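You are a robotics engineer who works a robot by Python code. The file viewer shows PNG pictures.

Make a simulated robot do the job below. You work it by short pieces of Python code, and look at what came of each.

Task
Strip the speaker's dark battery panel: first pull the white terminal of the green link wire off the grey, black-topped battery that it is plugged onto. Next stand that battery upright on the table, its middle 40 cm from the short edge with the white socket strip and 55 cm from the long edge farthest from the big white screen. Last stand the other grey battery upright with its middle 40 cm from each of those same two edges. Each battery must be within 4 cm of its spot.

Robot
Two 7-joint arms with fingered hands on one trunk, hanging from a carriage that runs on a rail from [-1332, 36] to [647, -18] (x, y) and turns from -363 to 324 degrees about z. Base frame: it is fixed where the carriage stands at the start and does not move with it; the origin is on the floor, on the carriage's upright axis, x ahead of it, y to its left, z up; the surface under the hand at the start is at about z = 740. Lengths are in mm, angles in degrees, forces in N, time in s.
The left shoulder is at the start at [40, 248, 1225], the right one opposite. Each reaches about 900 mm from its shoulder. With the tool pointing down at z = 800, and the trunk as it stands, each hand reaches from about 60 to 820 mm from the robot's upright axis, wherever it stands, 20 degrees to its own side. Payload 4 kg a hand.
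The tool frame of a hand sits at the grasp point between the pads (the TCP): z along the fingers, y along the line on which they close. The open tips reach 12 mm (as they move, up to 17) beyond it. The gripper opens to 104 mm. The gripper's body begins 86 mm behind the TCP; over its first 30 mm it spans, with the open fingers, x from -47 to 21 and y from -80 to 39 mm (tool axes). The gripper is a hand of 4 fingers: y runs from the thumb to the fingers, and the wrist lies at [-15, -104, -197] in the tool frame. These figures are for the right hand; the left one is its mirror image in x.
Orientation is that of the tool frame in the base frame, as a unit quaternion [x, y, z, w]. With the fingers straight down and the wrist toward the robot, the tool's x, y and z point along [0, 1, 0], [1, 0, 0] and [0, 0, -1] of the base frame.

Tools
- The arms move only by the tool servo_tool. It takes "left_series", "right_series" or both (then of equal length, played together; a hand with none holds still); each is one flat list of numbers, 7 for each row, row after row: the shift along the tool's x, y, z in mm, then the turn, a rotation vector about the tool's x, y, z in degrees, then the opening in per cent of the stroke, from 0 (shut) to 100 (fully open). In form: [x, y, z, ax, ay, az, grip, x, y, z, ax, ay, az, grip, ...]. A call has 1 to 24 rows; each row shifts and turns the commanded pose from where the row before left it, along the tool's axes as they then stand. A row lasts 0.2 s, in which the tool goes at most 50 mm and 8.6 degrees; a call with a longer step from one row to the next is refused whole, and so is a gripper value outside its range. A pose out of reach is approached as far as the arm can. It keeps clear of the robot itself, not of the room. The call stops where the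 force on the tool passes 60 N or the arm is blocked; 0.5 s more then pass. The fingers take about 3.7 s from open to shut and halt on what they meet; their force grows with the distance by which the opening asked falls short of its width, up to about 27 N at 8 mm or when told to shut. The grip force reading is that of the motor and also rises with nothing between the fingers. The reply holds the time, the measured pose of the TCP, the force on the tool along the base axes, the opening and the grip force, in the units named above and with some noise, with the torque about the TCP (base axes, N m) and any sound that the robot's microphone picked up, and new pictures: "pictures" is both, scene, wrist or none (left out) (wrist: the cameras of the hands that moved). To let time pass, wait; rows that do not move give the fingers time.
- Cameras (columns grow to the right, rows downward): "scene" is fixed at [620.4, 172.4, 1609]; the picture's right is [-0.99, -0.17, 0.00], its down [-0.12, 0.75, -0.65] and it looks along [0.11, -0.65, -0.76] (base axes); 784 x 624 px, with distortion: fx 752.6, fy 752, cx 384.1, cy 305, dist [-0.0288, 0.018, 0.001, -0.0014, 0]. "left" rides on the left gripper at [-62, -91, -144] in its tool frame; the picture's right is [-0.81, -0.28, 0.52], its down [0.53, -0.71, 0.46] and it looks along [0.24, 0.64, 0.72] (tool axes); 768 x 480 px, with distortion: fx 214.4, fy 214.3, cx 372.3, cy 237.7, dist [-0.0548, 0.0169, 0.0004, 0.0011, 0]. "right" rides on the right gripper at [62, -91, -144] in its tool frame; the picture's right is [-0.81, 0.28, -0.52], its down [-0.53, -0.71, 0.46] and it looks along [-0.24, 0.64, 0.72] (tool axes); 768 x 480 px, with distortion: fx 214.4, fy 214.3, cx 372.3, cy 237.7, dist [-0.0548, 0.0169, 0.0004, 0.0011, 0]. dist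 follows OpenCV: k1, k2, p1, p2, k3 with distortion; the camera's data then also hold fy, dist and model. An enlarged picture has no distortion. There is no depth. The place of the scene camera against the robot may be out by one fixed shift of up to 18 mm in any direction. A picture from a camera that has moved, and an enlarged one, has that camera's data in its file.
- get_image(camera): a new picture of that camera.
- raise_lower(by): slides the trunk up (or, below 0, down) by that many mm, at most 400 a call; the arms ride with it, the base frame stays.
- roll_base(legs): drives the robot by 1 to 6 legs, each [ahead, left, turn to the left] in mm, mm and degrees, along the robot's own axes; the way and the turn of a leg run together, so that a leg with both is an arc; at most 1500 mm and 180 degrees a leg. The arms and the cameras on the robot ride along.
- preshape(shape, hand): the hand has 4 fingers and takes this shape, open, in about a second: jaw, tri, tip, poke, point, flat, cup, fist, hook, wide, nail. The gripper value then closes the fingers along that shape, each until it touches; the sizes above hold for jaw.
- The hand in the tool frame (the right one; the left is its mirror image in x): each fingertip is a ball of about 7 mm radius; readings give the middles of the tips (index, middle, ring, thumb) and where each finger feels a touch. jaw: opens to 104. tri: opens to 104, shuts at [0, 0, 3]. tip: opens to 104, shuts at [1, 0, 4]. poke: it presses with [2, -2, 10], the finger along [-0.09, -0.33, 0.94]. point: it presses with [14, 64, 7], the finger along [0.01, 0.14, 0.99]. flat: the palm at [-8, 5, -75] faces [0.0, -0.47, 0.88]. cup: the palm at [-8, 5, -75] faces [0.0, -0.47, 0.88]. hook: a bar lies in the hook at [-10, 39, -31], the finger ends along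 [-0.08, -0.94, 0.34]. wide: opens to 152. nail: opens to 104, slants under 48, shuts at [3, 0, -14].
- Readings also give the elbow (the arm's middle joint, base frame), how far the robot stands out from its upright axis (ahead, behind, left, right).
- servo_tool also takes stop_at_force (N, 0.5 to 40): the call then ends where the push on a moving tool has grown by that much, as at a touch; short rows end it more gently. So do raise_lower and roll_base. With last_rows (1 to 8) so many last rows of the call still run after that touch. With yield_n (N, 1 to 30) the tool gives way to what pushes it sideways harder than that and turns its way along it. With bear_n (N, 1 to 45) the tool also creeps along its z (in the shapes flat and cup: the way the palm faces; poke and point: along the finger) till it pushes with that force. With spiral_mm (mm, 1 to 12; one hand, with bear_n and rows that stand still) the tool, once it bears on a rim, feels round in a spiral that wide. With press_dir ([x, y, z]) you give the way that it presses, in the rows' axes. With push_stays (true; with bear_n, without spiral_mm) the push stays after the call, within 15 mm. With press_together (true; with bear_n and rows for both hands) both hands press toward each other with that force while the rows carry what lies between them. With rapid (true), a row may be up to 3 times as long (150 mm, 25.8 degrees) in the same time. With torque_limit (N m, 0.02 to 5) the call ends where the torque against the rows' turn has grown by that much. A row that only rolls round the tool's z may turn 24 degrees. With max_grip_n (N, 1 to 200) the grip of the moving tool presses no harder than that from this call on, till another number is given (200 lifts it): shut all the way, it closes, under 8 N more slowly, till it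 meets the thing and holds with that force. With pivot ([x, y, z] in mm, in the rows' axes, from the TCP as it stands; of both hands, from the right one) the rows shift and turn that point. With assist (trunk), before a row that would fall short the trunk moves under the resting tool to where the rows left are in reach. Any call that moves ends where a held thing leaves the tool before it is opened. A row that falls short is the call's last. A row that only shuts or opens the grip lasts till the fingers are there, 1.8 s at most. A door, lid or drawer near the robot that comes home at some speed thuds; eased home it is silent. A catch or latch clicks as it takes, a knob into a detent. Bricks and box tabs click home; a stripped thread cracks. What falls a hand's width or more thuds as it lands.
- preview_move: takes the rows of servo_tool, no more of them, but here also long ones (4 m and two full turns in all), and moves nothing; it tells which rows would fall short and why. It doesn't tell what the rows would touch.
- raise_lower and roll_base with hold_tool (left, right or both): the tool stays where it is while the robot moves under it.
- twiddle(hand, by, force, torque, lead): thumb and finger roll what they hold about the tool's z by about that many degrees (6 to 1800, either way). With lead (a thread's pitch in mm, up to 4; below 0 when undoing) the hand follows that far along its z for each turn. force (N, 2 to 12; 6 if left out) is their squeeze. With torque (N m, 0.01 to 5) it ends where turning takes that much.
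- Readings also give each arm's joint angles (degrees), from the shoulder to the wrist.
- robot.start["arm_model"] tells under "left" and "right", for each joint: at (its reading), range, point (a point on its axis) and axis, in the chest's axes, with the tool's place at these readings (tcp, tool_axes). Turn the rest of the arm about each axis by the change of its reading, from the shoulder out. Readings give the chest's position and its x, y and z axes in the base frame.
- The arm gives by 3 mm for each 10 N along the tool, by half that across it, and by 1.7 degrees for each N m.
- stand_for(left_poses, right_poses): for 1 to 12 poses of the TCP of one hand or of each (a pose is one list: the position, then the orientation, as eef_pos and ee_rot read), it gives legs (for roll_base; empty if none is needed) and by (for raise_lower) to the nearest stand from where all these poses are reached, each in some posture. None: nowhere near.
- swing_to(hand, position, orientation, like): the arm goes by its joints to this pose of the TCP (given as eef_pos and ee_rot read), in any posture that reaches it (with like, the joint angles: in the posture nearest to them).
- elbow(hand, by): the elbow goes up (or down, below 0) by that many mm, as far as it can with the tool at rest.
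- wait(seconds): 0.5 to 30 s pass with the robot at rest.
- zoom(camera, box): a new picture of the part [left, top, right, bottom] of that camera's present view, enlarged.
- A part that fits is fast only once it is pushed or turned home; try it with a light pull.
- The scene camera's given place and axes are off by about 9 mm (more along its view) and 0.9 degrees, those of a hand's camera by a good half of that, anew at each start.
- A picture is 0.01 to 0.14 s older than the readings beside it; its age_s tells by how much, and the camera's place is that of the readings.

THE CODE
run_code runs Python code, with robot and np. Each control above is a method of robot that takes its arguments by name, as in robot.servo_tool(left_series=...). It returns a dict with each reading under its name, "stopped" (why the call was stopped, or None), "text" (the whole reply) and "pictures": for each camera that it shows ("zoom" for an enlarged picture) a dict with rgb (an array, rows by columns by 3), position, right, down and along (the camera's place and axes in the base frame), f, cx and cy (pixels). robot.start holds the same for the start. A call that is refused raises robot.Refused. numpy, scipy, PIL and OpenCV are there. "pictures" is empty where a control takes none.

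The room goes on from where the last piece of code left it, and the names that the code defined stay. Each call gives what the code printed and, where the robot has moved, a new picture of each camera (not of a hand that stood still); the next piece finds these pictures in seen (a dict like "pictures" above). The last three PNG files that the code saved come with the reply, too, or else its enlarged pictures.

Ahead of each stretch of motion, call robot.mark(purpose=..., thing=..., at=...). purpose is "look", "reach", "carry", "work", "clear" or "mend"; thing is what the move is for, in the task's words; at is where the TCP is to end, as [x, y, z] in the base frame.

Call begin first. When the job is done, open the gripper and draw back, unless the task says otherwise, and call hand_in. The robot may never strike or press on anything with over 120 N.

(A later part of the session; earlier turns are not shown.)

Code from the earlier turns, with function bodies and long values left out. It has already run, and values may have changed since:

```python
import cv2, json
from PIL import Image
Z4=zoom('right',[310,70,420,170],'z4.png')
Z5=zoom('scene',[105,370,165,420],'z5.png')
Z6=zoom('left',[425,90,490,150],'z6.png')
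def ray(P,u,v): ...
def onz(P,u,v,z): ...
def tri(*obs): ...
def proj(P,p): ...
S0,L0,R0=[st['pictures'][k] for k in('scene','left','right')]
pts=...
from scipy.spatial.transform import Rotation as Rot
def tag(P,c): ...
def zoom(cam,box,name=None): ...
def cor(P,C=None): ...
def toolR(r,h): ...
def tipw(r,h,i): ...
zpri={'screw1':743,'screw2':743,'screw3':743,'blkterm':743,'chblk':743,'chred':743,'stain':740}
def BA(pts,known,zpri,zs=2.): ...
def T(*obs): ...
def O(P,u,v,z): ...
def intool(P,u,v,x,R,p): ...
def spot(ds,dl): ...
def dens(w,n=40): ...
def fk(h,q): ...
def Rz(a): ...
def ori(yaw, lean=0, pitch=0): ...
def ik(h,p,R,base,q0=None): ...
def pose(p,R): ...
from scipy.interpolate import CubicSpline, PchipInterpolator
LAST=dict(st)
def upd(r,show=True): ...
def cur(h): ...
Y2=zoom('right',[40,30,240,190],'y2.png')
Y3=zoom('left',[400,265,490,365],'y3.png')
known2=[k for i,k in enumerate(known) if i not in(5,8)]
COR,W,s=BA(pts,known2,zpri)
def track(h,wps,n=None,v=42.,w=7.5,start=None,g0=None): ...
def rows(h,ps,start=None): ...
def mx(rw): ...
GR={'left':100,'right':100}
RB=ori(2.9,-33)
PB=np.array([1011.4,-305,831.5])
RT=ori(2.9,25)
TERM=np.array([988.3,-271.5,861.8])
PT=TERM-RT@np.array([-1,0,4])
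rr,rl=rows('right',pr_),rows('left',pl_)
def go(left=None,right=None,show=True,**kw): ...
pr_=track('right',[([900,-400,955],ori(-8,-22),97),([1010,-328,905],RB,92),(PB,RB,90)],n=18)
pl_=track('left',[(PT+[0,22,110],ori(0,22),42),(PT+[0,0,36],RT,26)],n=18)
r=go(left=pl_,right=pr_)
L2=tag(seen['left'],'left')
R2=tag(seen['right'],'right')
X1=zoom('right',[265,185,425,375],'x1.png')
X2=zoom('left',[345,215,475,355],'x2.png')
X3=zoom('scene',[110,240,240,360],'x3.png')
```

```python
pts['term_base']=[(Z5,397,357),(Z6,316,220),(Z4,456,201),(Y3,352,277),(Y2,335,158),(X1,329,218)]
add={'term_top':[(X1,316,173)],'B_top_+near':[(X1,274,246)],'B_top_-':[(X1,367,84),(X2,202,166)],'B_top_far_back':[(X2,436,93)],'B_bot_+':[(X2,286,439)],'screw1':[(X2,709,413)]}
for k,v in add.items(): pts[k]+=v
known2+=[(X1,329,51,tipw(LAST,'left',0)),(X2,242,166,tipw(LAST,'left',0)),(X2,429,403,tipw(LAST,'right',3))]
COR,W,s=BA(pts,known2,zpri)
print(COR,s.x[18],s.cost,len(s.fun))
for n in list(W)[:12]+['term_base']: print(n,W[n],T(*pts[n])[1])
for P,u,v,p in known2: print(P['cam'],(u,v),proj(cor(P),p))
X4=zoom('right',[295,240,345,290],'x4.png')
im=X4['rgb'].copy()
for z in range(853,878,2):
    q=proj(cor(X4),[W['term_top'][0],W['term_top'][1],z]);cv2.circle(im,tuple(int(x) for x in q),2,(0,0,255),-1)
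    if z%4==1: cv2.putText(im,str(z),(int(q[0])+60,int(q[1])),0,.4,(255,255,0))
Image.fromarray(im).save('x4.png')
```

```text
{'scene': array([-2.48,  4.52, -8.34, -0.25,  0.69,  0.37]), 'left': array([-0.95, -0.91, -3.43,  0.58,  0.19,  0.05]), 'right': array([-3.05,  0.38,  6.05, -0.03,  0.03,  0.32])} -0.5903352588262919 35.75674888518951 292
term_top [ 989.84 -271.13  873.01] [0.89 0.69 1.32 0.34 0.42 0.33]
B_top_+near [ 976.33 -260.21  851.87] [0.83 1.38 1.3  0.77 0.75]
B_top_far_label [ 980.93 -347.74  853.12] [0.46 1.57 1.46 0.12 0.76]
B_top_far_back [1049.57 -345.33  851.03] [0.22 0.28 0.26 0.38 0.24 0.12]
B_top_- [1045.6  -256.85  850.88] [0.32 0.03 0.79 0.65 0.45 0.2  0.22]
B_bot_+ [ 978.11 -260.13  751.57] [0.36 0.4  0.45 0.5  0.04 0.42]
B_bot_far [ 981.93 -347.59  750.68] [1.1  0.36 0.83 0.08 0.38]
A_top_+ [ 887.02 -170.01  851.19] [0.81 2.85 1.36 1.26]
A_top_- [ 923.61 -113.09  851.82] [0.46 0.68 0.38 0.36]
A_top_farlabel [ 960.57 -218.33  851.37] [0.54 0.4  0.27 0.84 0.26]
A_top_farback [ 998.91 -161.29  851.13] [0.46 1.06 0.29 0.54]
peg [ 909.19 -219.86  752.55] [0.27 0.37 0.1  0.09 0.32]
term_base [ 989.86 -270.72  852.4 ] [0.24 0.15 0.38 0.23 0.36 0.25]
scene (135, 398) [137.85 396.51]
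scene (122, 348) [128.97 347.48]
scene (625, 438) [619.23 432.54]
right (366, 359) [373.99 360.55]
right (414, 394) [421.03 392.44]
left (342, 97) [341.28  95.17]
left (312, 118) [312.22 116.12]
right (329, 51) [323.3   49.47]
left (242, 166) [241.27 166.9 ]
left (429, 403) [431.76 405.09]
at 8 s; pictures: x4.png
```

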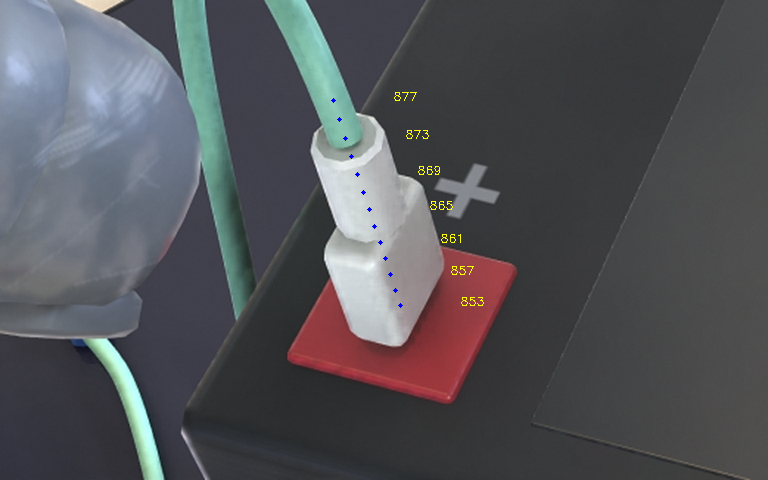

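```python
TERM=np.array([989.4,-271.0,862.0])
PT=TERM-RT@np.array([-0.3,-0.8,3.7])
PB2=np.array([1013.0,-305,830])
robot.mark(purpose='reach',thing='white terminal of the green link wire, while steadying its battery',at=[float(x) for x in PT])
pl_=track('left',[(PT,RT,19)],n=7)
pr_=[(PB2,RB,g) for g in(84,78,72,66,60,55,50)]
r=go(left=pl_,right=pr_)
```

```text
time_s: 10.3
left_eef_pos: [991.6, -269.3, 864.7]
left_ee_rot: [0.671, 0.709, -0.149, 0.16]
left_ft_force: [1.1, 0.0, 3.8]
left_moment: [0.0, -0.07, 0.01]
left_grip_width: 19.9
left_grasp_force: 0.1
left_shape: tip
left_fingertips: [[-1.2, 16.8, 3.6], [7.7, -4.0, -47.1], [24.9, -6.3, -55.5], [-0.1, -17.5, 3.5]]
left_touch: [[5.1, 18.2, 10.9], -, -, -]
left_joint angles: [22.3, 13.4, -47.3, 107.1, -9.0, -85.1, 90.1]
left_elbow: [830.8, 158.4, 934.9]
right_eef_pos: [1014.1, -305.4, 829.9]
right_ee_rot: [0.659, 0.696, 0.198, -0.206]
right_ft_force: [0.1, 0.1, 0.4]
right_moment: [-0.01, -0.08, 0.04]
right_grip_width: 63.8
right_grasp_force: 27.0
right_shape: jaw
right_fingertips: [[5.7, 37.7, 3.4], [-11.6, 38.2, 4.3], [-28.1, 38.3, -0.3], [-0.2, -39.1, 2.9]]
right_touch: [[6.4, 33.7, 3.8], [-11.1, 34.4, 4.6], [-27.9, 34.3, 0.0], [0.0, -34.7, 2.5]]
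right_joint angles: [31.2, 13.7, -31.6, 76.9, 61.0, -63.2, -1.3]
right_elbow: [564.6, -398.1, 966.0]
left joints allow a turn about the tool's z of: [90.0, -60.0]
right joints allow a turn about the tool's z of: [130.0, -60.0]
trunk travel left (down, up): [-347.0, 416.0]
robot x, y, heading: [523.3, -11.6, -30.4]
stands out: [653.0, 94.0, 372.0, 386.0]
chest position: [523.0, -14.9, 1223.1]
chest axes: [[0.8654, -0.501, 0.0002], [0.501, 0.8654, 0.0001], [-0.0003, 0.0, 1.0]]
at 10 s; pictures: scene, right, left
```

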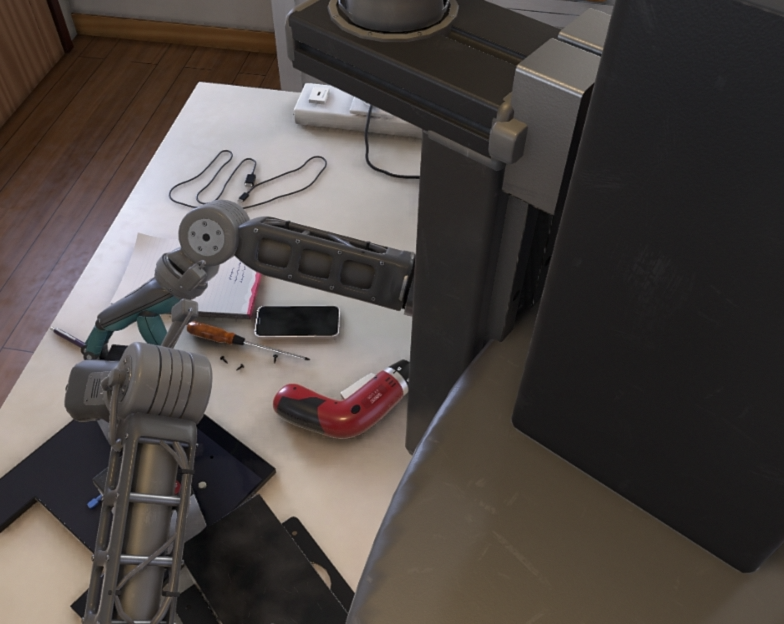

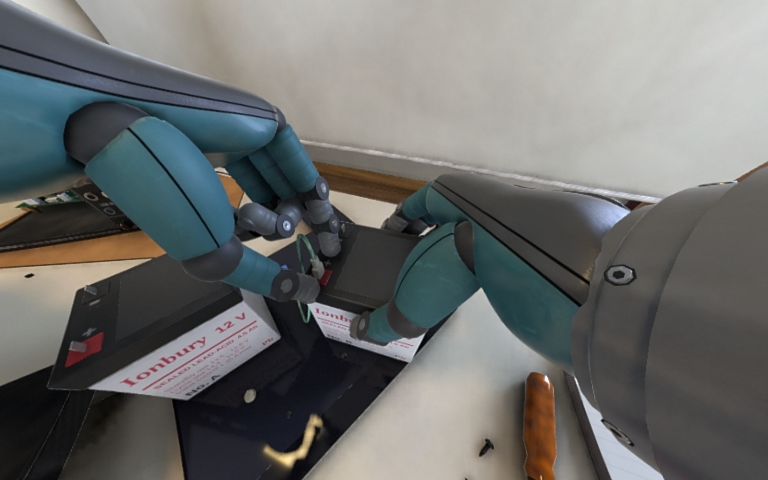

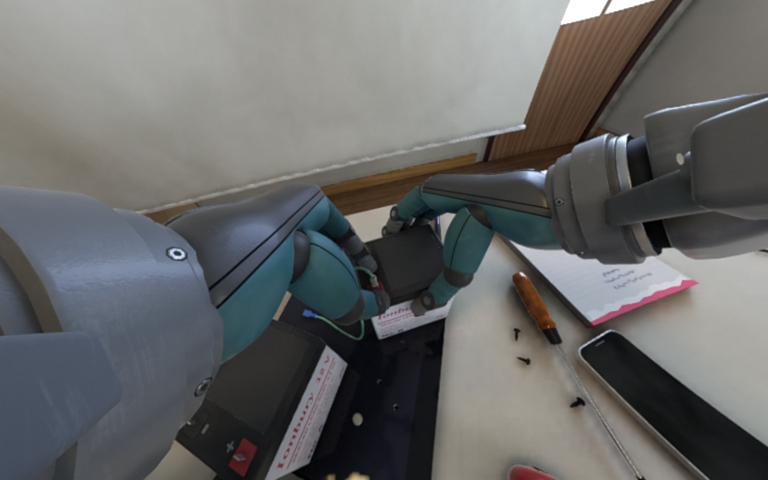

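```python
X5=zoom('right',[280,225,360,315],'x5.png')
X6=zoom('left',[345,250,410,320],'x6.png')
for P,nm in((X5,'x5.png'),(X6,'x6.png')):
    im=P['rgb'].copy()
    for i in(0,3):
        q=proj(cor(P),tipw(LAST,'left',i));print(nm,i,tipw(LAST,'left',i),q);cv2.circle(im,tuple(int(x) for x in q),3,(255,255,0),-1)
    for z in(853,864,873):
        q=proj(cor(P),[*W['term_top'][:2],z]);print(z,q);cv2.circle(im,tuple(int(x) for x in q),2,(0,0,255),-1)
    Image.fromarray(im).save(nm)
```

```text
x5.png 0 [1008.53 -270.98  862.01] [438.87 113.77]
x5.png 3 [ 974.23 -271.86  861.52] [314.66 332.76]
853 [387.17 262.12]
864 [369.86 213.71]
873 [354.13 169.69]
x6.png 0 [1008.53 -270.98  862.01] [335.66  97.39]
x6.png 3 [ 974.23 -271.86  861.52] [406.66 330.61]
853 [377.26 251.44]
864 [367.6  209.09]
873 [359.01 171.44]
at 10 s; pictures: x5.png, x6.png
```

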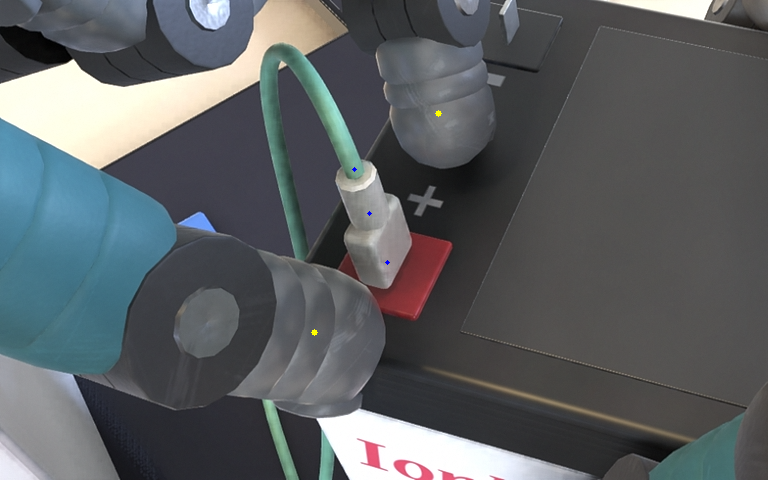

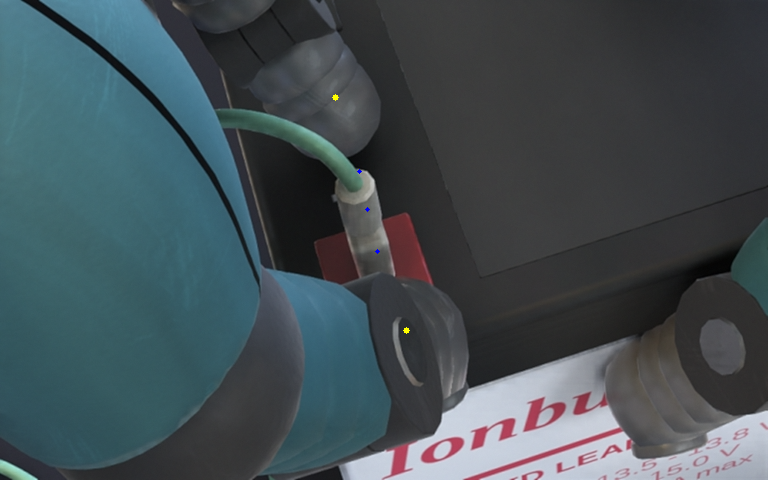

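```python
tt,e=T((X5,356,177),(X6,355,186));print(tt,e)
p,R=cur('left')
q=p+[-2.8,0.4,2.2]
r=go(left=[(q,R,14),(q,R,0),(q,R,0)])
X7=zoom('right',[280,225,360,315],'x7.png')
X8=zoom('left',[345,250,410,320],'x8.png')
```

```text
[ 990.29 -270.27  870.01] [0.39 0.39]
time_s: 11.6
left_eef_pos: [989.4, -269.7, 865.5]
left_ee_rot: [0.671, 0.709, -0.148, 0.158]
left_ft_force: [0.5, 0.8, -0.1]
left_mean force: [0.27, 0.15, 0.02]
left_moment: [-0.01, 0.0, -0.02]
left_grip_width: 11.2
left_grasp_force: 27.1
left_shape: tip
left_fingertips: [[-0.9, 7.4, 1.3], [8.2, -4.7, -56.1], [24.6, -7.0, -63.7], [-1.2, -7.8, 1.7]]
left_touch: [[-1.6, 4.9, 2.5], -, -, [-1.6, -3.2, 0.6]]
left_joint angles: [22.1, 13.3, -47.5, 107.4, -9.1, -85.5, 90.1]
left_elbow: [828.6, 157.0, 934.7]
right_eef_pos: [1014.5, -305.1, 829.9]
right_ee_rot: [0.659, 0.695, 0.198, -0.206]
right_ft_force: [1.9, 0.3, -0.2]
right_mean force: [2.0, 0.13, 0.16]
right_moment: [-0.01, -0.08, 0.02]
right_grip_width: 59.1
right_grasp_force: 23.9
right_shape: jaw
right_fingertips: [[5.9, 36.8, 4.1], [-11.6, 38.2, 4.3], [-28.1, 38.3, -0.3], [-0.2, -39.1, 2.9]]
right_touch: [[5.8, 33.4, 4.7], [-11.5, 33.0, 5.0], [-27.8, 32.9, 0.2], [0.6, -36.1, 3.4]]
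right_joint angles: [31.2, 13.7, -31.6, 77.0, 61.0, -63.1, -1.3]
right_elbow: [565.5, -397.1, 964.2]
left joints allow a turn about the tool's z of: [90.0, -50.0]
trunk travel left (down, up): [-347.0, 416.0]
robot x, y, heading: [523.4, -11.6, -30.4]
stands out: [653.0, 94.0, 372.0, 386.0]
chest position: [522.9, -13.9, 1224.6]
chest axes: [[0.8655, -0.501, 0.0002], [0.501, 0.8655, 0.0003], [-0.0003, -0.0001, 1.0]]
at 12 s; pictures: scene, right, left, x7.png, x8.png
```

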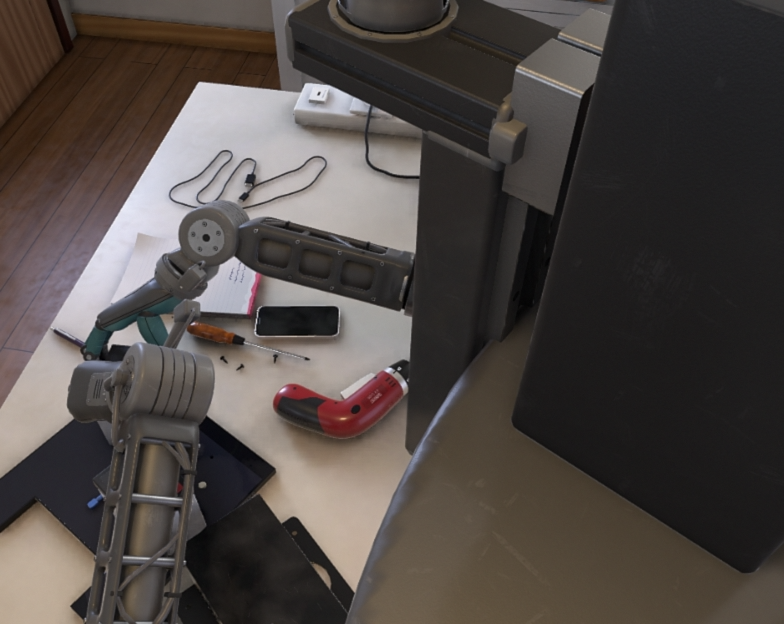

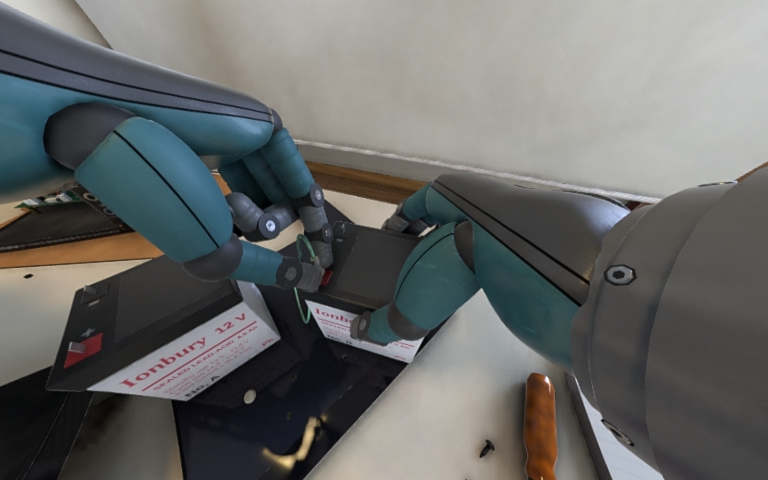

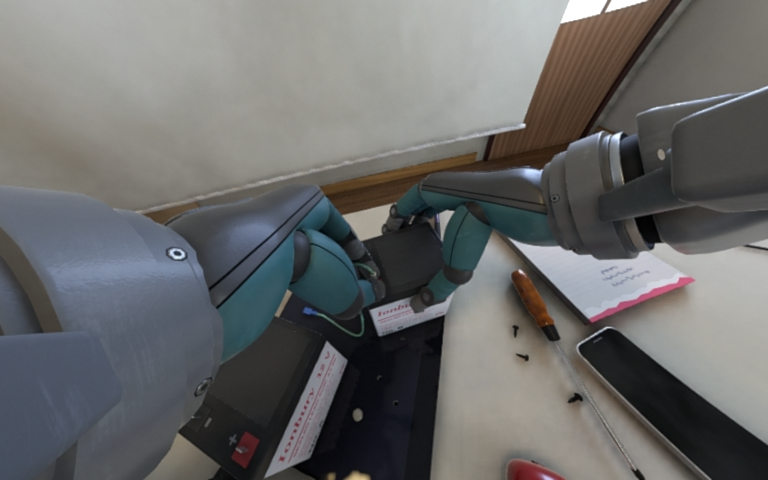

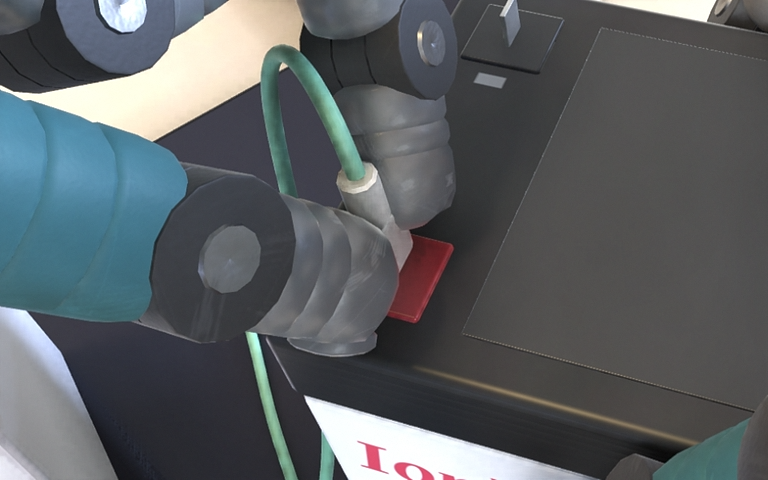

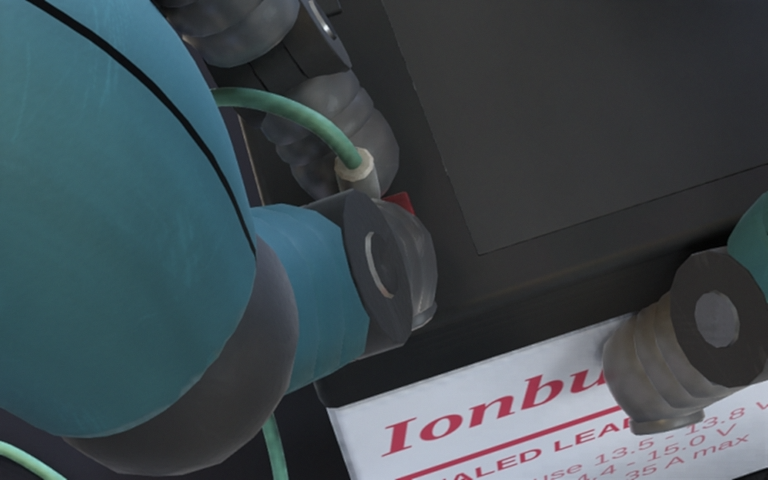

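```python
p,R=cur('left');pr0,Rr0=cur('right')
robot.mark(purpose='work',thing='white terminal of the green link wire',at=[float(x) for x in p+[0,0,22]])
dz=[1,2.5,4.5,6.5,9,12,15,18.5,22]
r=go(left=[(p+[0,0,d],R,0) for d in dz],right=[(pr0,Rr0,0)]*len(dz))
X7=zoom('right',[270,205,360,315],'x7.png')
X8=zoom('left',[335,240,420,330],'x8.png')
```

```text
time_s: 13.9
left_eef_pos: [988.5, -267.4, 888.5]
left_ee_rot: [0.671, 0.709, -0.148, 0.158]
left_ft_force: [0.4, -0.9, -0.3]
left_moment: [0.0, 0.01, 0.0]
left_grip_width: 5.9
left_grasp_force: 26.9
left_shape: tip
left_fingertips: [[-4.4, -11.5, -4.8], [8.3, -0.6, -59.2], [24.4, -3.9, -65.3], [5.4, 8.4, -4.7]]
left_joint angles: [23.2, 12.7, -46.5, 109.6, -8.2, -88.6, 88.6]
left_elbow: [833.9, 152.8, 936.2]
right_eef_pos: [1013.9, -305.1, 829.8]
right_ee_rot: [0.659, 0.695, 0.198, -0.207]
right_ft_force: [0.8, 1.4, -1.0]
right_moment: [0.04, -0.05, -0.03]
right_grip_width: 59.3
right_grasp_force: 27.0
right_shape: jaw
right_fingertips: [[5.9, 36.8, 4.1], [-11.6, 38.2, 4.3], [-27.9, 38.7, -0.7], [-0.2, -39.1, 2.9]]
right_touch: [[6.4, 32.9, 4.2], [-11.0, 32.9, 3.8], [-27.2, 32.8, -0.4], [-0.3, -35.9, 2.4]]
right_joint angles: [31.2, 13.7, -31.6, 77.0, 61.0, -63.1, -1.2]
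right_elbow: [561.9, -396.7, 964.7]
left joints allow a turn about the tool's z of: [90.0, -50.0]
right joints allow a turn about the tool's z of: [130.0, -60.0]
trunk travel left (down, up): [-347.0, 416.0]
robot x, y, heading: [523.4, -11.6, -30.4]
stands out: [652.0, 94.0, 368.0, 386.0]
chest position: [522.6, -13.9, 1224.6]
chest axes: [[0.8655, -0.501, 0.0], [0.501, 0.8655, 0.0001], [-0.0001, -0.0001, 1.0]]
heard: pop
at 14 s; pictures: scene, left, x7.png, x8.png
```

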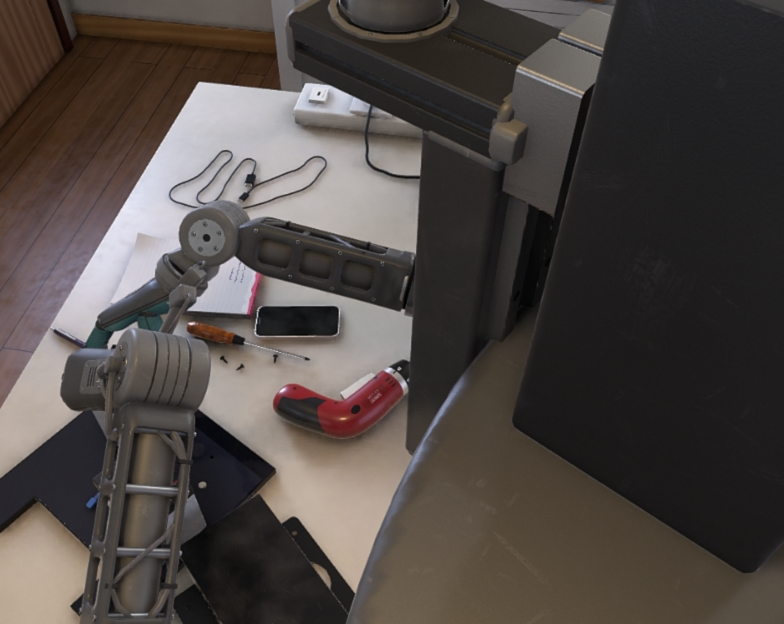

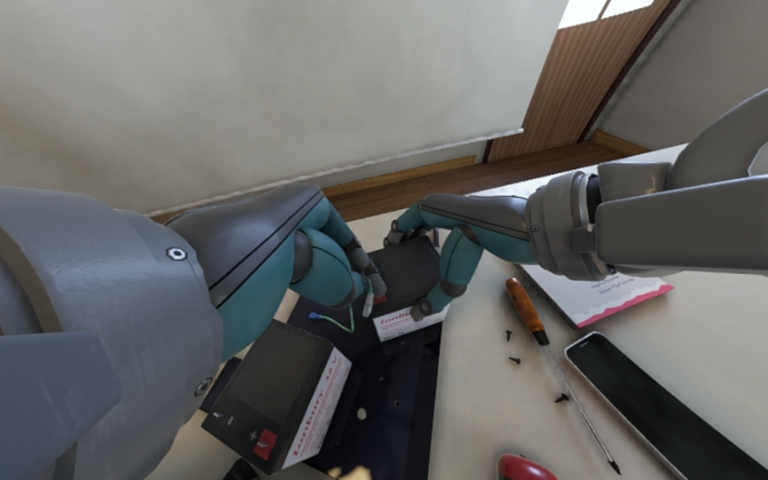

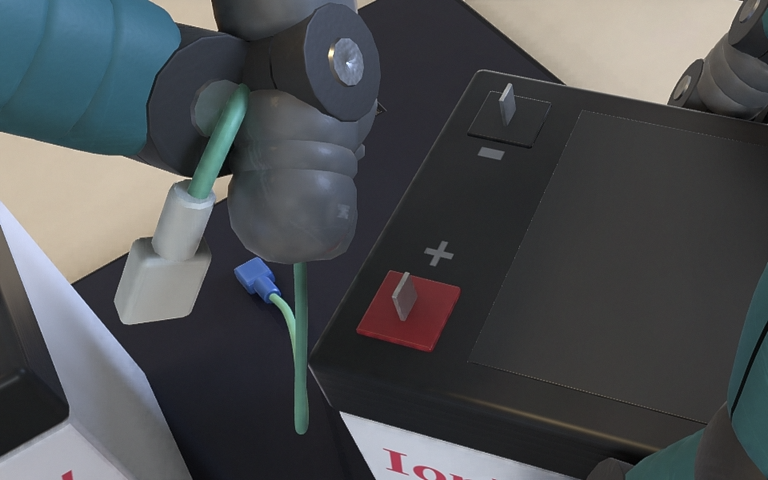

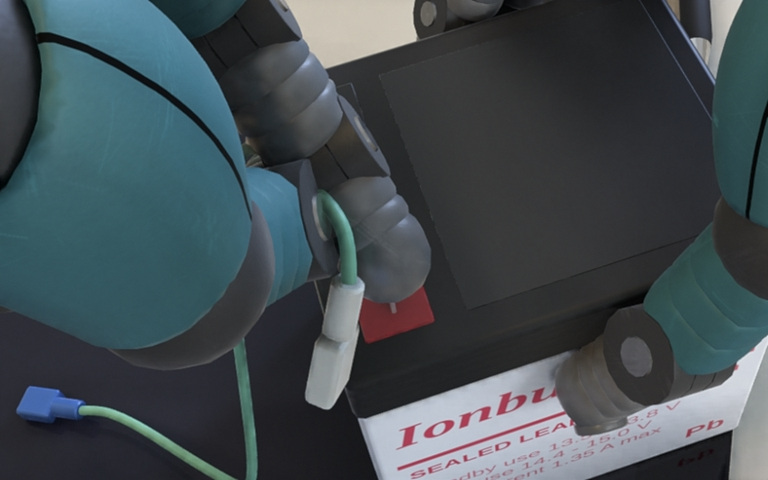

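```python
print('white end',T((X7,155,315),(X8,320,400)),'sleeve top',T((X7,195,192),(X8,347,285)),'over thumb',T((X7,242,88),(X8,324,196)),'blue',T((X7,272,296),(X8,82,410)))
def caps(h,kind):
    if kind=='tip':
        C=[([8,30,-78],[4,42,-38],11),([4,42,-38],[2,24,-12],10),([2,24,-12],[0,15,3],9),([-11,35,-80],[-10,38,-38],11),([-10,38,-38],[-8,0,-40],10),([-30,30,-80],[-27,32,-42],11),([-27,32,-42],[-25,-4,-48],10),
           ([3,-35,-90],[2,-48,-40],17),([2,-48,-40],[0,-32,-12],12),([0,-32,-12],[0,-16,3],10)]
    else:
        o=kind
        C=[([8,30,-78],[7,o+8,-38],11),([7,o+8,-38],[6,o,3],10),([-11,35,-80],[-11,o+15,-40],11),([-11,o+15,-40],[-11,o,4],10),([-30,30,-80],[-29,o+8,-42],11),([-29,o+8,-42],[-28,o,0],10),
           ([3,-35,-90],[2,-o-8,-42],17),([2,-o-8,-42],[0,-o,3],11)]
    for x in(6,-13,-32): C.append(([x,25,-88],[x,-55,-155],17))
    C+=[([-15,-60,-160],[-15,-104,-197],42),([62,-91,-144],[70,-113,-169],13),([62,-100,-155],[0,-70,-170],10)]
    S=[]
    for a_,b_,r_ in C:
        for t in np.linspace(0,1,7): S.append(np.r_[np.array(a_)*(1-t)+np.array(b_)*t,r_])
    S=np.array(S)
    if h=='left': S[:,0]*=-1
    return S
def place(S,p,R): return np.c_[S[:,:3]@R.T+p,S[:,3]]
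def dbox(S,c,yaw,half):
    q=np.abs((S[:,:3]-c)@Rz(yaw))-half
    return (np.linalg.norm(np.maximum(q,0),axis=1)+np.minimum(q.max(1),0)-S[:,3]).min()
def dss(A,B): return (np.linalg.norm(A[:,None,:3]-B[None,:,:3],axis=2)-A[:,None,3]-B[None,:,3]).min()
CB=np.mean([W[k] for k in('B_top_+near','B_top_far_label','B_top_far_back','B_top_-')],0)
CA=np.mean([W[k] for k in('A_top_+','A_top_-','A_top_farlabel','A_top_farback')],0)
HB=np.array([35.5,45.5,50.5])
SR=place(caps('right',39),*cur('right'))
def clear(p,R):
    S=place(caps('left','tip'),np.array(p,float),R)
    return np.array([dbox(S,CA-[0,0,50],57,HB),dbox(S,CB-[0,0,50],3,HB),dss(S,SR),dbox(S,np.array([800,-105,778]),-42,np.array([75,55,37]))])
RL=ori(-10,3)
pl_=track('left',[([950,-262,890],ori(0,22),0),([915,-264,850],ori(-6,12),0),([908,-265,782],RL,0)],v=24)
for x in pl_: print(x[0],clear(x[0],x[1]))
print(mx(rows('left',pl_)),robot.preview_move(left_series=rows('left',pl_))['text'])
```

```text
white end (array([ 962.84, -256.12,  881.58]), array([0.56, 0.56])) sleeve top (array([ 970.29, -264.54,  900.03]), array([0.48, 0.48])) over thumb (array([ 982.1 , -264.5 ,  905.24]), array([0.41, 0.41])) blue (array([1028.22, -184.68,  755.86]), array([0.24, 0.24]))
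[ 983.28 -266.41  888.98] [ 49.52  25.03  36.79 149.88]
[ 969.95 -264.03  889.74] [ 47.98  25.78  41.03 142.2 ]
[ 951.65 -262.02  890.  ] [ 46.82  27.09  43.21 132.48]
[ 935.41 -262.43  883.03] [ 44.23  28.62  42.85 118.75]
[ 921.24 -263.41  865.17] [ 37.02  29.3   42.65 100.31]
[ 914.3  -264.08  846.66] [24.   24.36 39.51 86.19]
[ 911.23 -264.48  828.72] [14.43 15.95 33.64 74.12]
[ 909.13 -264.79  809.85] [12.54 14.22 24.74 64.16]
[ 908.25 -264.94  795.25] [12.9  15.47 19.63 59.06]
[ 908.02 -264.99  785.79] [13.14 15.92 18.86 57.26]
[ 908. -265.  782.] [11.35 16.03 19.15 56.89]
(11, np.float64(22.8), np.float64(4.9)) every row is in reach
left fingertips at the last pose, as now bent (base frame): [[894.0, -269.0, 787.0], [908.0, -255.0, 840.0], [908.0, -238.0, 845.0], [917.0, -263.0, 786.0]]
at 14 s; pictures: scene
```

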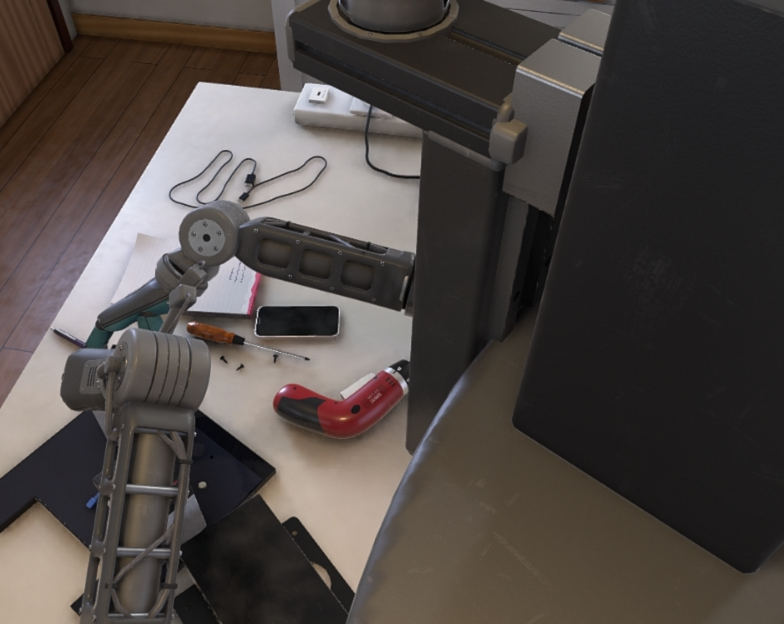

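```python
pl_=track('left',[([948,-262,890],ori(0,22),0),([910,-265,852],ori(-6,11),0),([903,-267,774],RL,0)],v=24)
print(np.min([clear(x[0],x[1]) for x in pl_],0))
robot.mark(purpose='carry',thing='white terminal of the green link wire',at=[903,-267,774])
r=go(left=pl_)
X7=zoom('right',[180,280,400,480],'x7.png')
X8=zoom('left',[320,220,440,350],'x8.png')
```

```text
[11.81 18.54 20.82 55.55]
time_s: 16.8
left_eef_pos: [901.1, -268.5, 773.9]
left_ee_rot: [0.767, 0.641, -0.022, 0.018]
left_ft_force: [-1.0, 0.6, -0.2]
left_moment: [0.02, 0.02, 0.05]
left_grip_width: 10.4
left_grasp_force: 26.5
left_shape: tip
left_fingertips: [[-4.5, -13.1, -7.7], [7.9, -1.6, -58.0], [24.4, -3.9, -65.3], [4.5, 10.1, -5.8]]
left_joint angles: [23.7, 8.2, -61.9, 97.0, -11.4, -92.3, 80.8]
left_elbow: [818.3, 124.4, 932.1]
right_eef_pos: [1014.0, -305.1, 829.8]
right_ee_rot: [0.659, 0.695, 0.198, -0.207]
right_ft_force: [1.3, 1.0, -0.6]
right_moment: [0.02, -0.02, -0.02]
right_grip_width: 59.4
right_grasp_force: 27.1
right_shape: jaw
right_fingertips: [[5.9, 36.8, 4.1], [-11.6, 38.2, 4.3], [-27.9, 38.7, -0.7], [-0.2, -40.4, 2.9]]
right_touch: [[6.0, 32.4, 3.5], [-11.0, 32.9, 4.1], [-26.3, 32.6, -0.2], [0.2, -36.4, 3.1]]
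right_joint angles: [31.2, 13.7, -31.6, 76.9, 61.0, -63.1, -1.3]
right_elbow: [564.2, -395.0, 963.6]
left joints allow a turn about the tool's z of: [190.0, -40.0]
trunk travel left (down, up): [-347.0, 416.0]
robot x, y, heading: [523.4, -11.6, -30.4]
stands out: [652.0, 94.0, 335.0, 386.0]
chest position: [522.7, -13.9, 1224.8]
chest axes: [[0.8654, -0.501, 0.0], [0.501, 0.8654, 0.0002], [-0.0001, -0.0001, 1.0]]
at 17 s; pictures: scene, left, x7.png, x8.png
```

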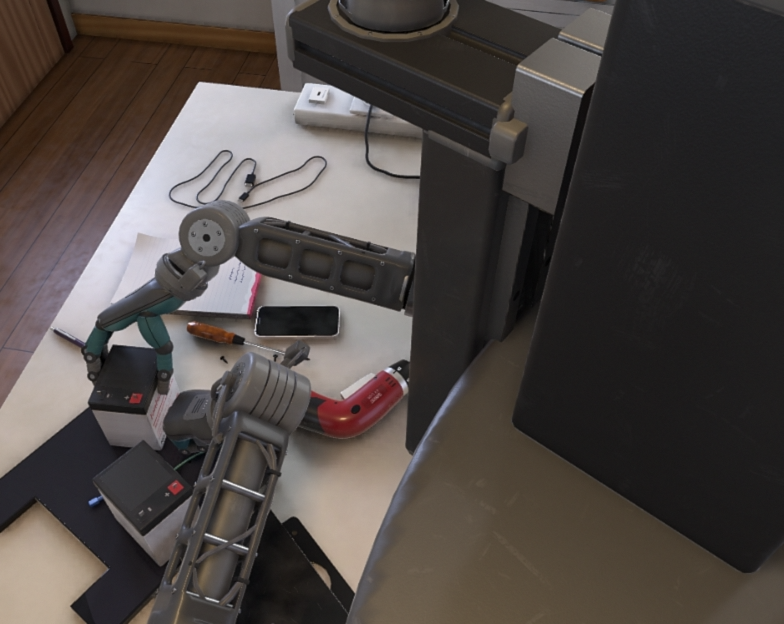

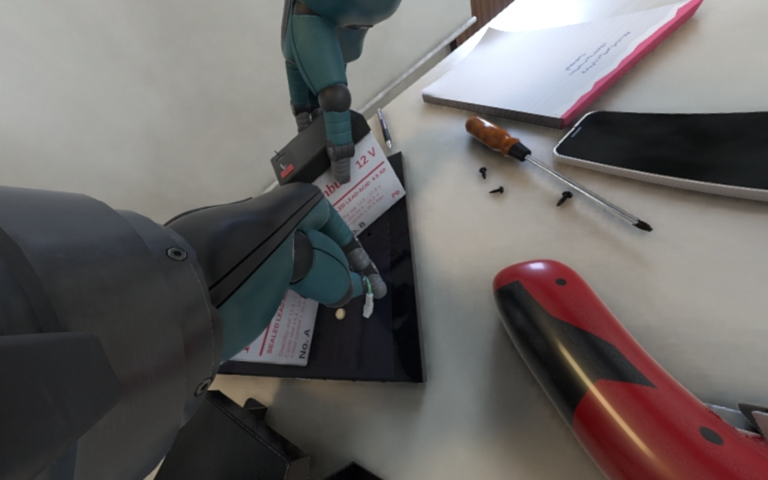

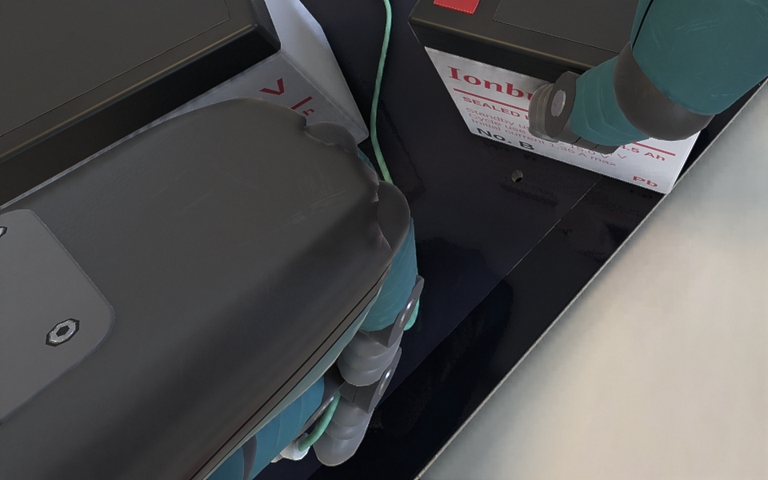

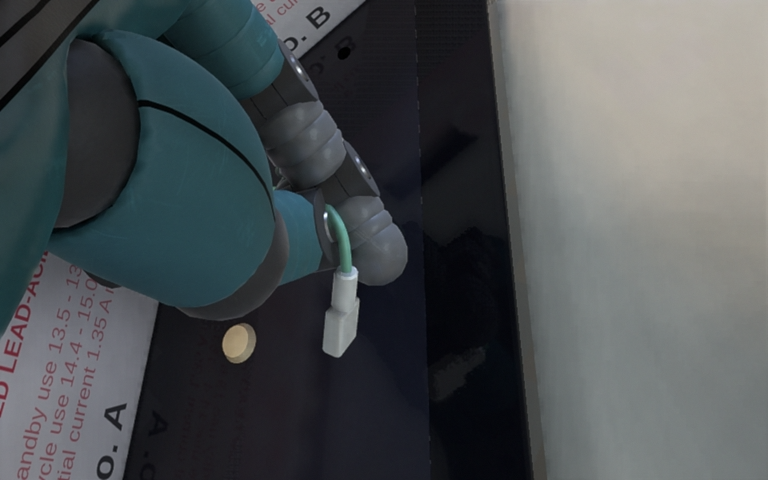

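```python
p,R=cur('left')
robot.mark(purpose='clear',thing='white terminal of the green link wire',at=[float(x) for x in p+[-6,0,0]])
r=go(left=[(p+[-1.2*(i+1),0,0],R,g) for i,g in enumerate((15,25,35,42,42))]+[(p+[-6,0,0],R,42)])
X7=zoom('right',[180,280,400,480],'x7.png')
X8=zoom('left',[310,210,440,370],'x8.png')
```

```text
time_s: 18.5
left_eef_pos: [895.4, -268.6, 773.2]
left_ee_rot: [0.767, 0.641, -0.023, 0.018]
left_ft_force: [0.8, 0.1, 0.4]
left_moment: [0.05, 0.0, 0.02]
left_grip_width: 42.7
left_grasp_force: 0.1
left_shape: tip
left_fingertips: [[0.0, 29.5, 3.9], [7.7, -2.9, -48.2], [25.2, -6.8, -56.5], [-0.1, -29.9, 3.5]]
left_joint angles: [23.2, 8.0, -62.2, 97.4, -11.9, -92.7, 81.1]
left_elbow: [811.8, 127.3, 931.6]
right_eef_pos: [1014.0, -305.1, 829.8]
right_ee_rot: [0.659, 0.695, 0.198, -0.207]
right_ft_force: [1.6, 0.4, -0.5]
right_moment: [0.02, -0.08, -0.01]
right_grip_width: 59.4
right_grasp_force: 27.0
right_shape: jaw
right_fingertips: [[5.9, 36.8, 4.1], [-11.6, 38.2, 4.3], [-27.9, 38.7, -0.7], [-0.2, -40.4, 2.9]]
right_touch: [[6.0, 32.9, 3.7], [-11.4, 32.7, 3.9], [-26.7, 33.5, 0.2], [-0.4, -36.2, 3.0]]
right_joint angles: [31.2, 13.7, -31.6, 76.9, 61.0, -63.1, -1.3]
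right_elbow: [564.2, -395.0, 963.6]
left joints allow a turn about the tool's z of: [200.0, -40.0]
trunk travel left (down, up): [-347.0, 416.0]
robot x, y, heading: [523.4, -11.6, -30.4]
stands out: [652.0, 94.0, 333.0, 386.0]
chest position: [522.7, -13.9, 1224.8]
chest axes: [[0.8655, -0.501, 0.0], [0.501, 0.8655, 0.0001], [-0.0001, -0.0001, 1.0]]
at 19 s; pictures: scene, left, x7.png, x8.png
```

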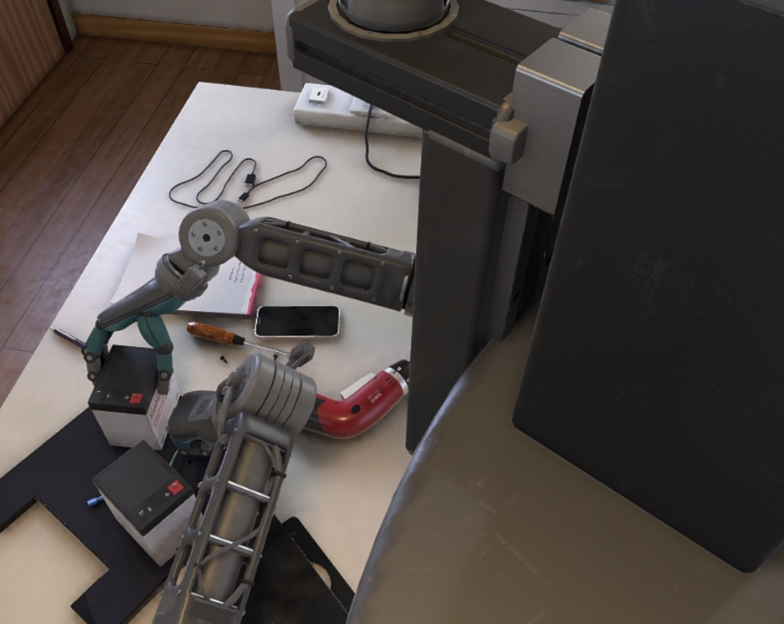

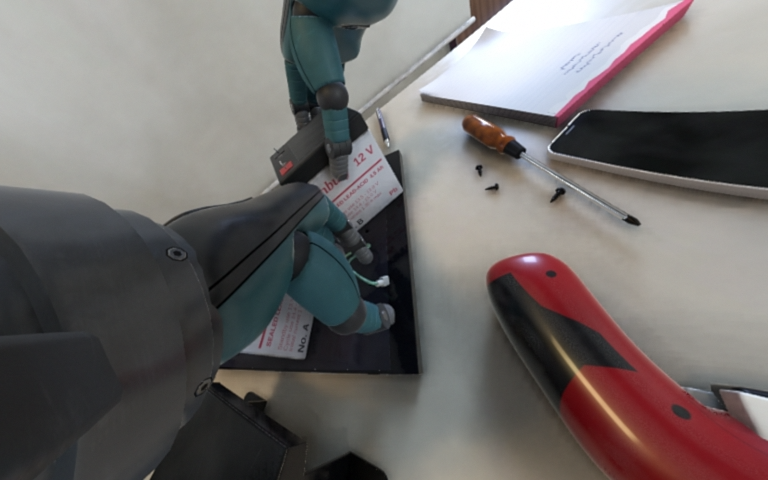

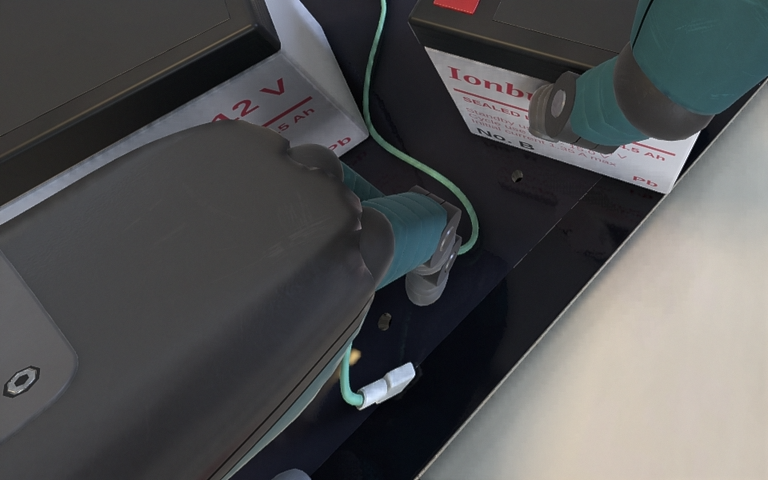

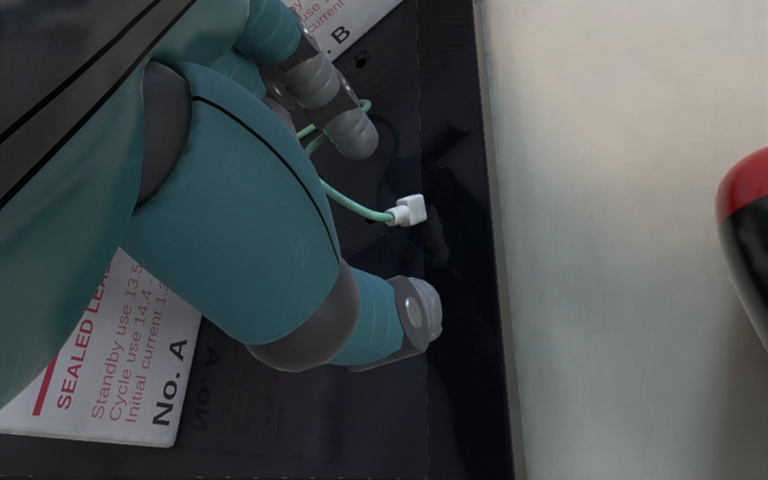

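```python
p,R=cur('left');pr0,Rr0=cur('right')
pl_=track('left',[(p+[-4,0,70],R,42),([890,-235,915],ori(-14,3),46),([995,60,955],ori(-30,0),60)],n=16)
dz=[0]*9+[1.5,4,8,14,21,28,33]
pr_=[(pr0+[0,0,d],Rr0,0) for d in dz]
print(np.array([clear(x[0],x[1]) for x in pl_]).min(0),mx(rows('left',pl_)))
pv=robot.preview_move(left_series=rows('left',pl_),right_series=rows('right',pr_))['text'];print(pv)
if pv.startswith('every'):
    robot.mark(purpose='carry',thing='grey, black-topped battery that the terminal was plugged onto',at=[848,-688,820])
    r=go(left=pl_,right=pr_)
    X9=zoom('scene',[40,280,300,540],'x9.png')
```

```text
[18.86 29.24 26.54 53.14] (16, np.float64(44.2), np.float64(2.3))
left hand would fall short: row 11, 12, 13, 14, 15, 16 (row 11: joint 4 at its end (1 is at the shoulder); short by 17.0 mm and 1.0 degrees; the last pose is in reach with the trunk moved by 100.0 mm; with assist the robot looks for a place from which the rows are in reach)
left fingertips at the last pose, as now bent (base frame): [[1019.0, 45.0, 954.0], [995.0, 68.0, 1006.0], [1000.0, 84.0, 1014.0], [968.0, 74.0, 955.0]]
right fingertips at the last pose, as now bent (base frame): [[1050.0, -296.0, 864.0], [1050.0, -310.0, 854.0], [1052.0, -326.0, 849.0], [972.0, -306.0, 861.0]]
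at 19 s; pictures: scene
```

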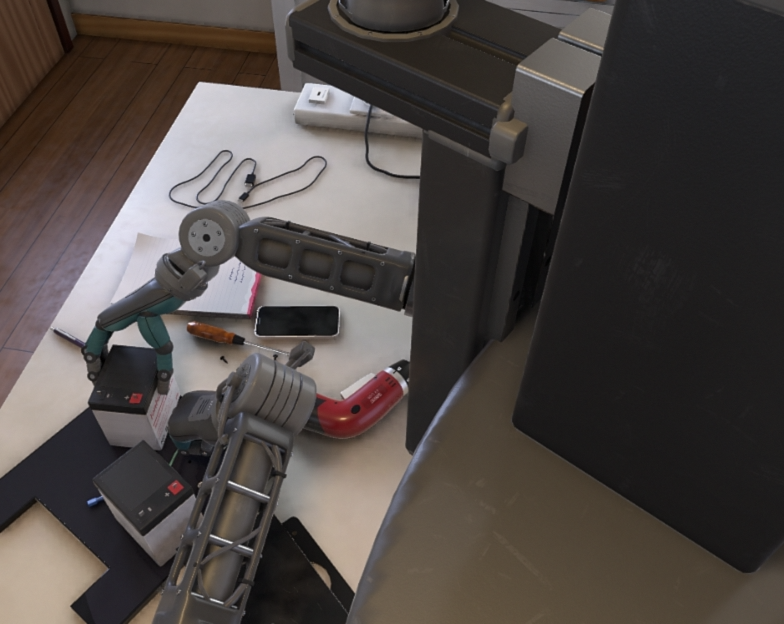

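```python
print('amp',T((R0,297,20),(L0,343,171)),T((R0,286,68),(L0,366,196)))
pl_=track('left',[(p+[-4,0,70],R,42),([905,-235,915],ori(-12,3),46),([1065,5,950],ori(-25,0),60)],n=16)
print(np.array([clear(x[0],x[1]) for x in pl_]).min(0),mx(rows('left',pl_)))
pv=robot.preview_move(left_series=rows('left',pl_),right_series=rows('right',pr_))['text'];print(pv)
SL=place(caps('left','tip'),pl_[-1][0],pl_[-1][1])
print([dss(SL,place(caps('right',59),np.r_[CA[:2],z],ori(57,0))) for z in(830,900,950)])
```

```text
amp (array([1073.7 ,   68.47,  871.07]), array([0.33, 0.33])) (array([1066.21,   65.56,  737.99]), array([0.3, 0.3]))
[18.95 29.69 26.97 52.93] (16, np.float64(42.8), np.float64(1.9))
every row is in reach
left fingertips at the last pose, as now bent (base frame): [[1090.0, -7.0, 949.0], [1064.0, 13.0, 1001.0], [1068.0, 30.0, 1009.0], [1037.0, 17.0, 950.0]]
right fingertips at the last pose, as now bent (base frame): [[1050.0, -296.0, 864.0], [1050.0, -310.0, 854.0], [1052.0, -326.0, 849.0], [972.0, -306.0, 861.0]]
[np.float64(134.16384711877583), np.float64(113.89188060331443), np.float64(107.74729399037267)]
at 19 s; pictures: scene
```

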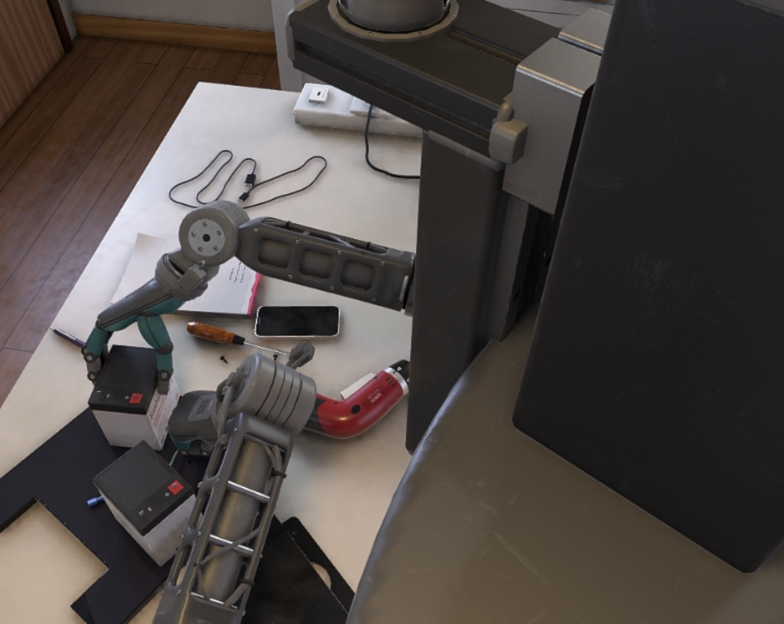

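```python
robot.mark(purpose='carry',thing='grey, black-topped battery that the terminal was plugged onto',at=[848,-688,820])
r=go(left=pl_,right=pr_)
X9=zoom('scene',[40,280,300,540],'x9.png')
```

```text
time_s: 23.0
left_eef_pos: [1064.5, 3.9, 952.0]
left_ee_rot: [0.843, 0.538, 0.004, -0.001]
left_ft_force: [-0.3, -0.3, -0.4]
left_moment: [0.0, 0.03, -0.05]
left_grip_width: 62.0
left_grasp_force: 0.0
left_shape: tip
left_fingertips: [[-0.8, 37.7, 3.8], [7.7, -2.9, -48.2], [25.2, -6.8, -56.5], [-0.7, -39.2, 3.2]]
left_joint angles: [8.5, 52.4, -13.2, 132.9, 32.2, -87.1, 44.2]
left_elbow: [860.1, 371.7, 1027.9]
right_eef_pos: [1011.8, -305.4, 863.7]
right_ee_rot: [0.659, 0.696, 0.197, -0.207]
right_ft_force: [-0.3, -0.1, -13.8]
right_moment: [-0.07, -0.02, 0.03]
right_grip_width: 59.3
right_grasp_force: 26.9
right_shape: jaw
right_fingertips: [[4.8, 36.8, 4.2], [-11.2, 36.9, 4.0], [-28.1, 37.3, -0.4], [-0.2, -40.4, 2.9]]
right_touch: [[5.1, 33.0, 4.4], [-11.3, 32.7, 3.7], [-27.8, 32.3, 0.1], [-0.4, -35.6, 2.3]]
right_joint angles: [32.7, 14.4, -31.2, 80.6, 60.5, -66.3, 2.5]
right_elbow: [569.1, -402.8, 971.1]
left joints allow a turn about the tool's z of: [230.0, -40.0]
right joints allow a turn about the tool's z of: [130.0, -70.0]
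trunk travel left (down, up): [-347.0, 416.0]
robot x, y, heading: [523.4, -11.6, -30.4]
stands out: [652.0, 94.0, 584.0, 390.0]
chest position: [520.4, -13.9, 1225.2]
chest axes: [[0.8654, -0.501, -0.0008], [0.501, 0.8654, 0.0], [0.0007, -0.0004, 1.0]]
at 23 s; pictures: scene, right, left, x9.png
```

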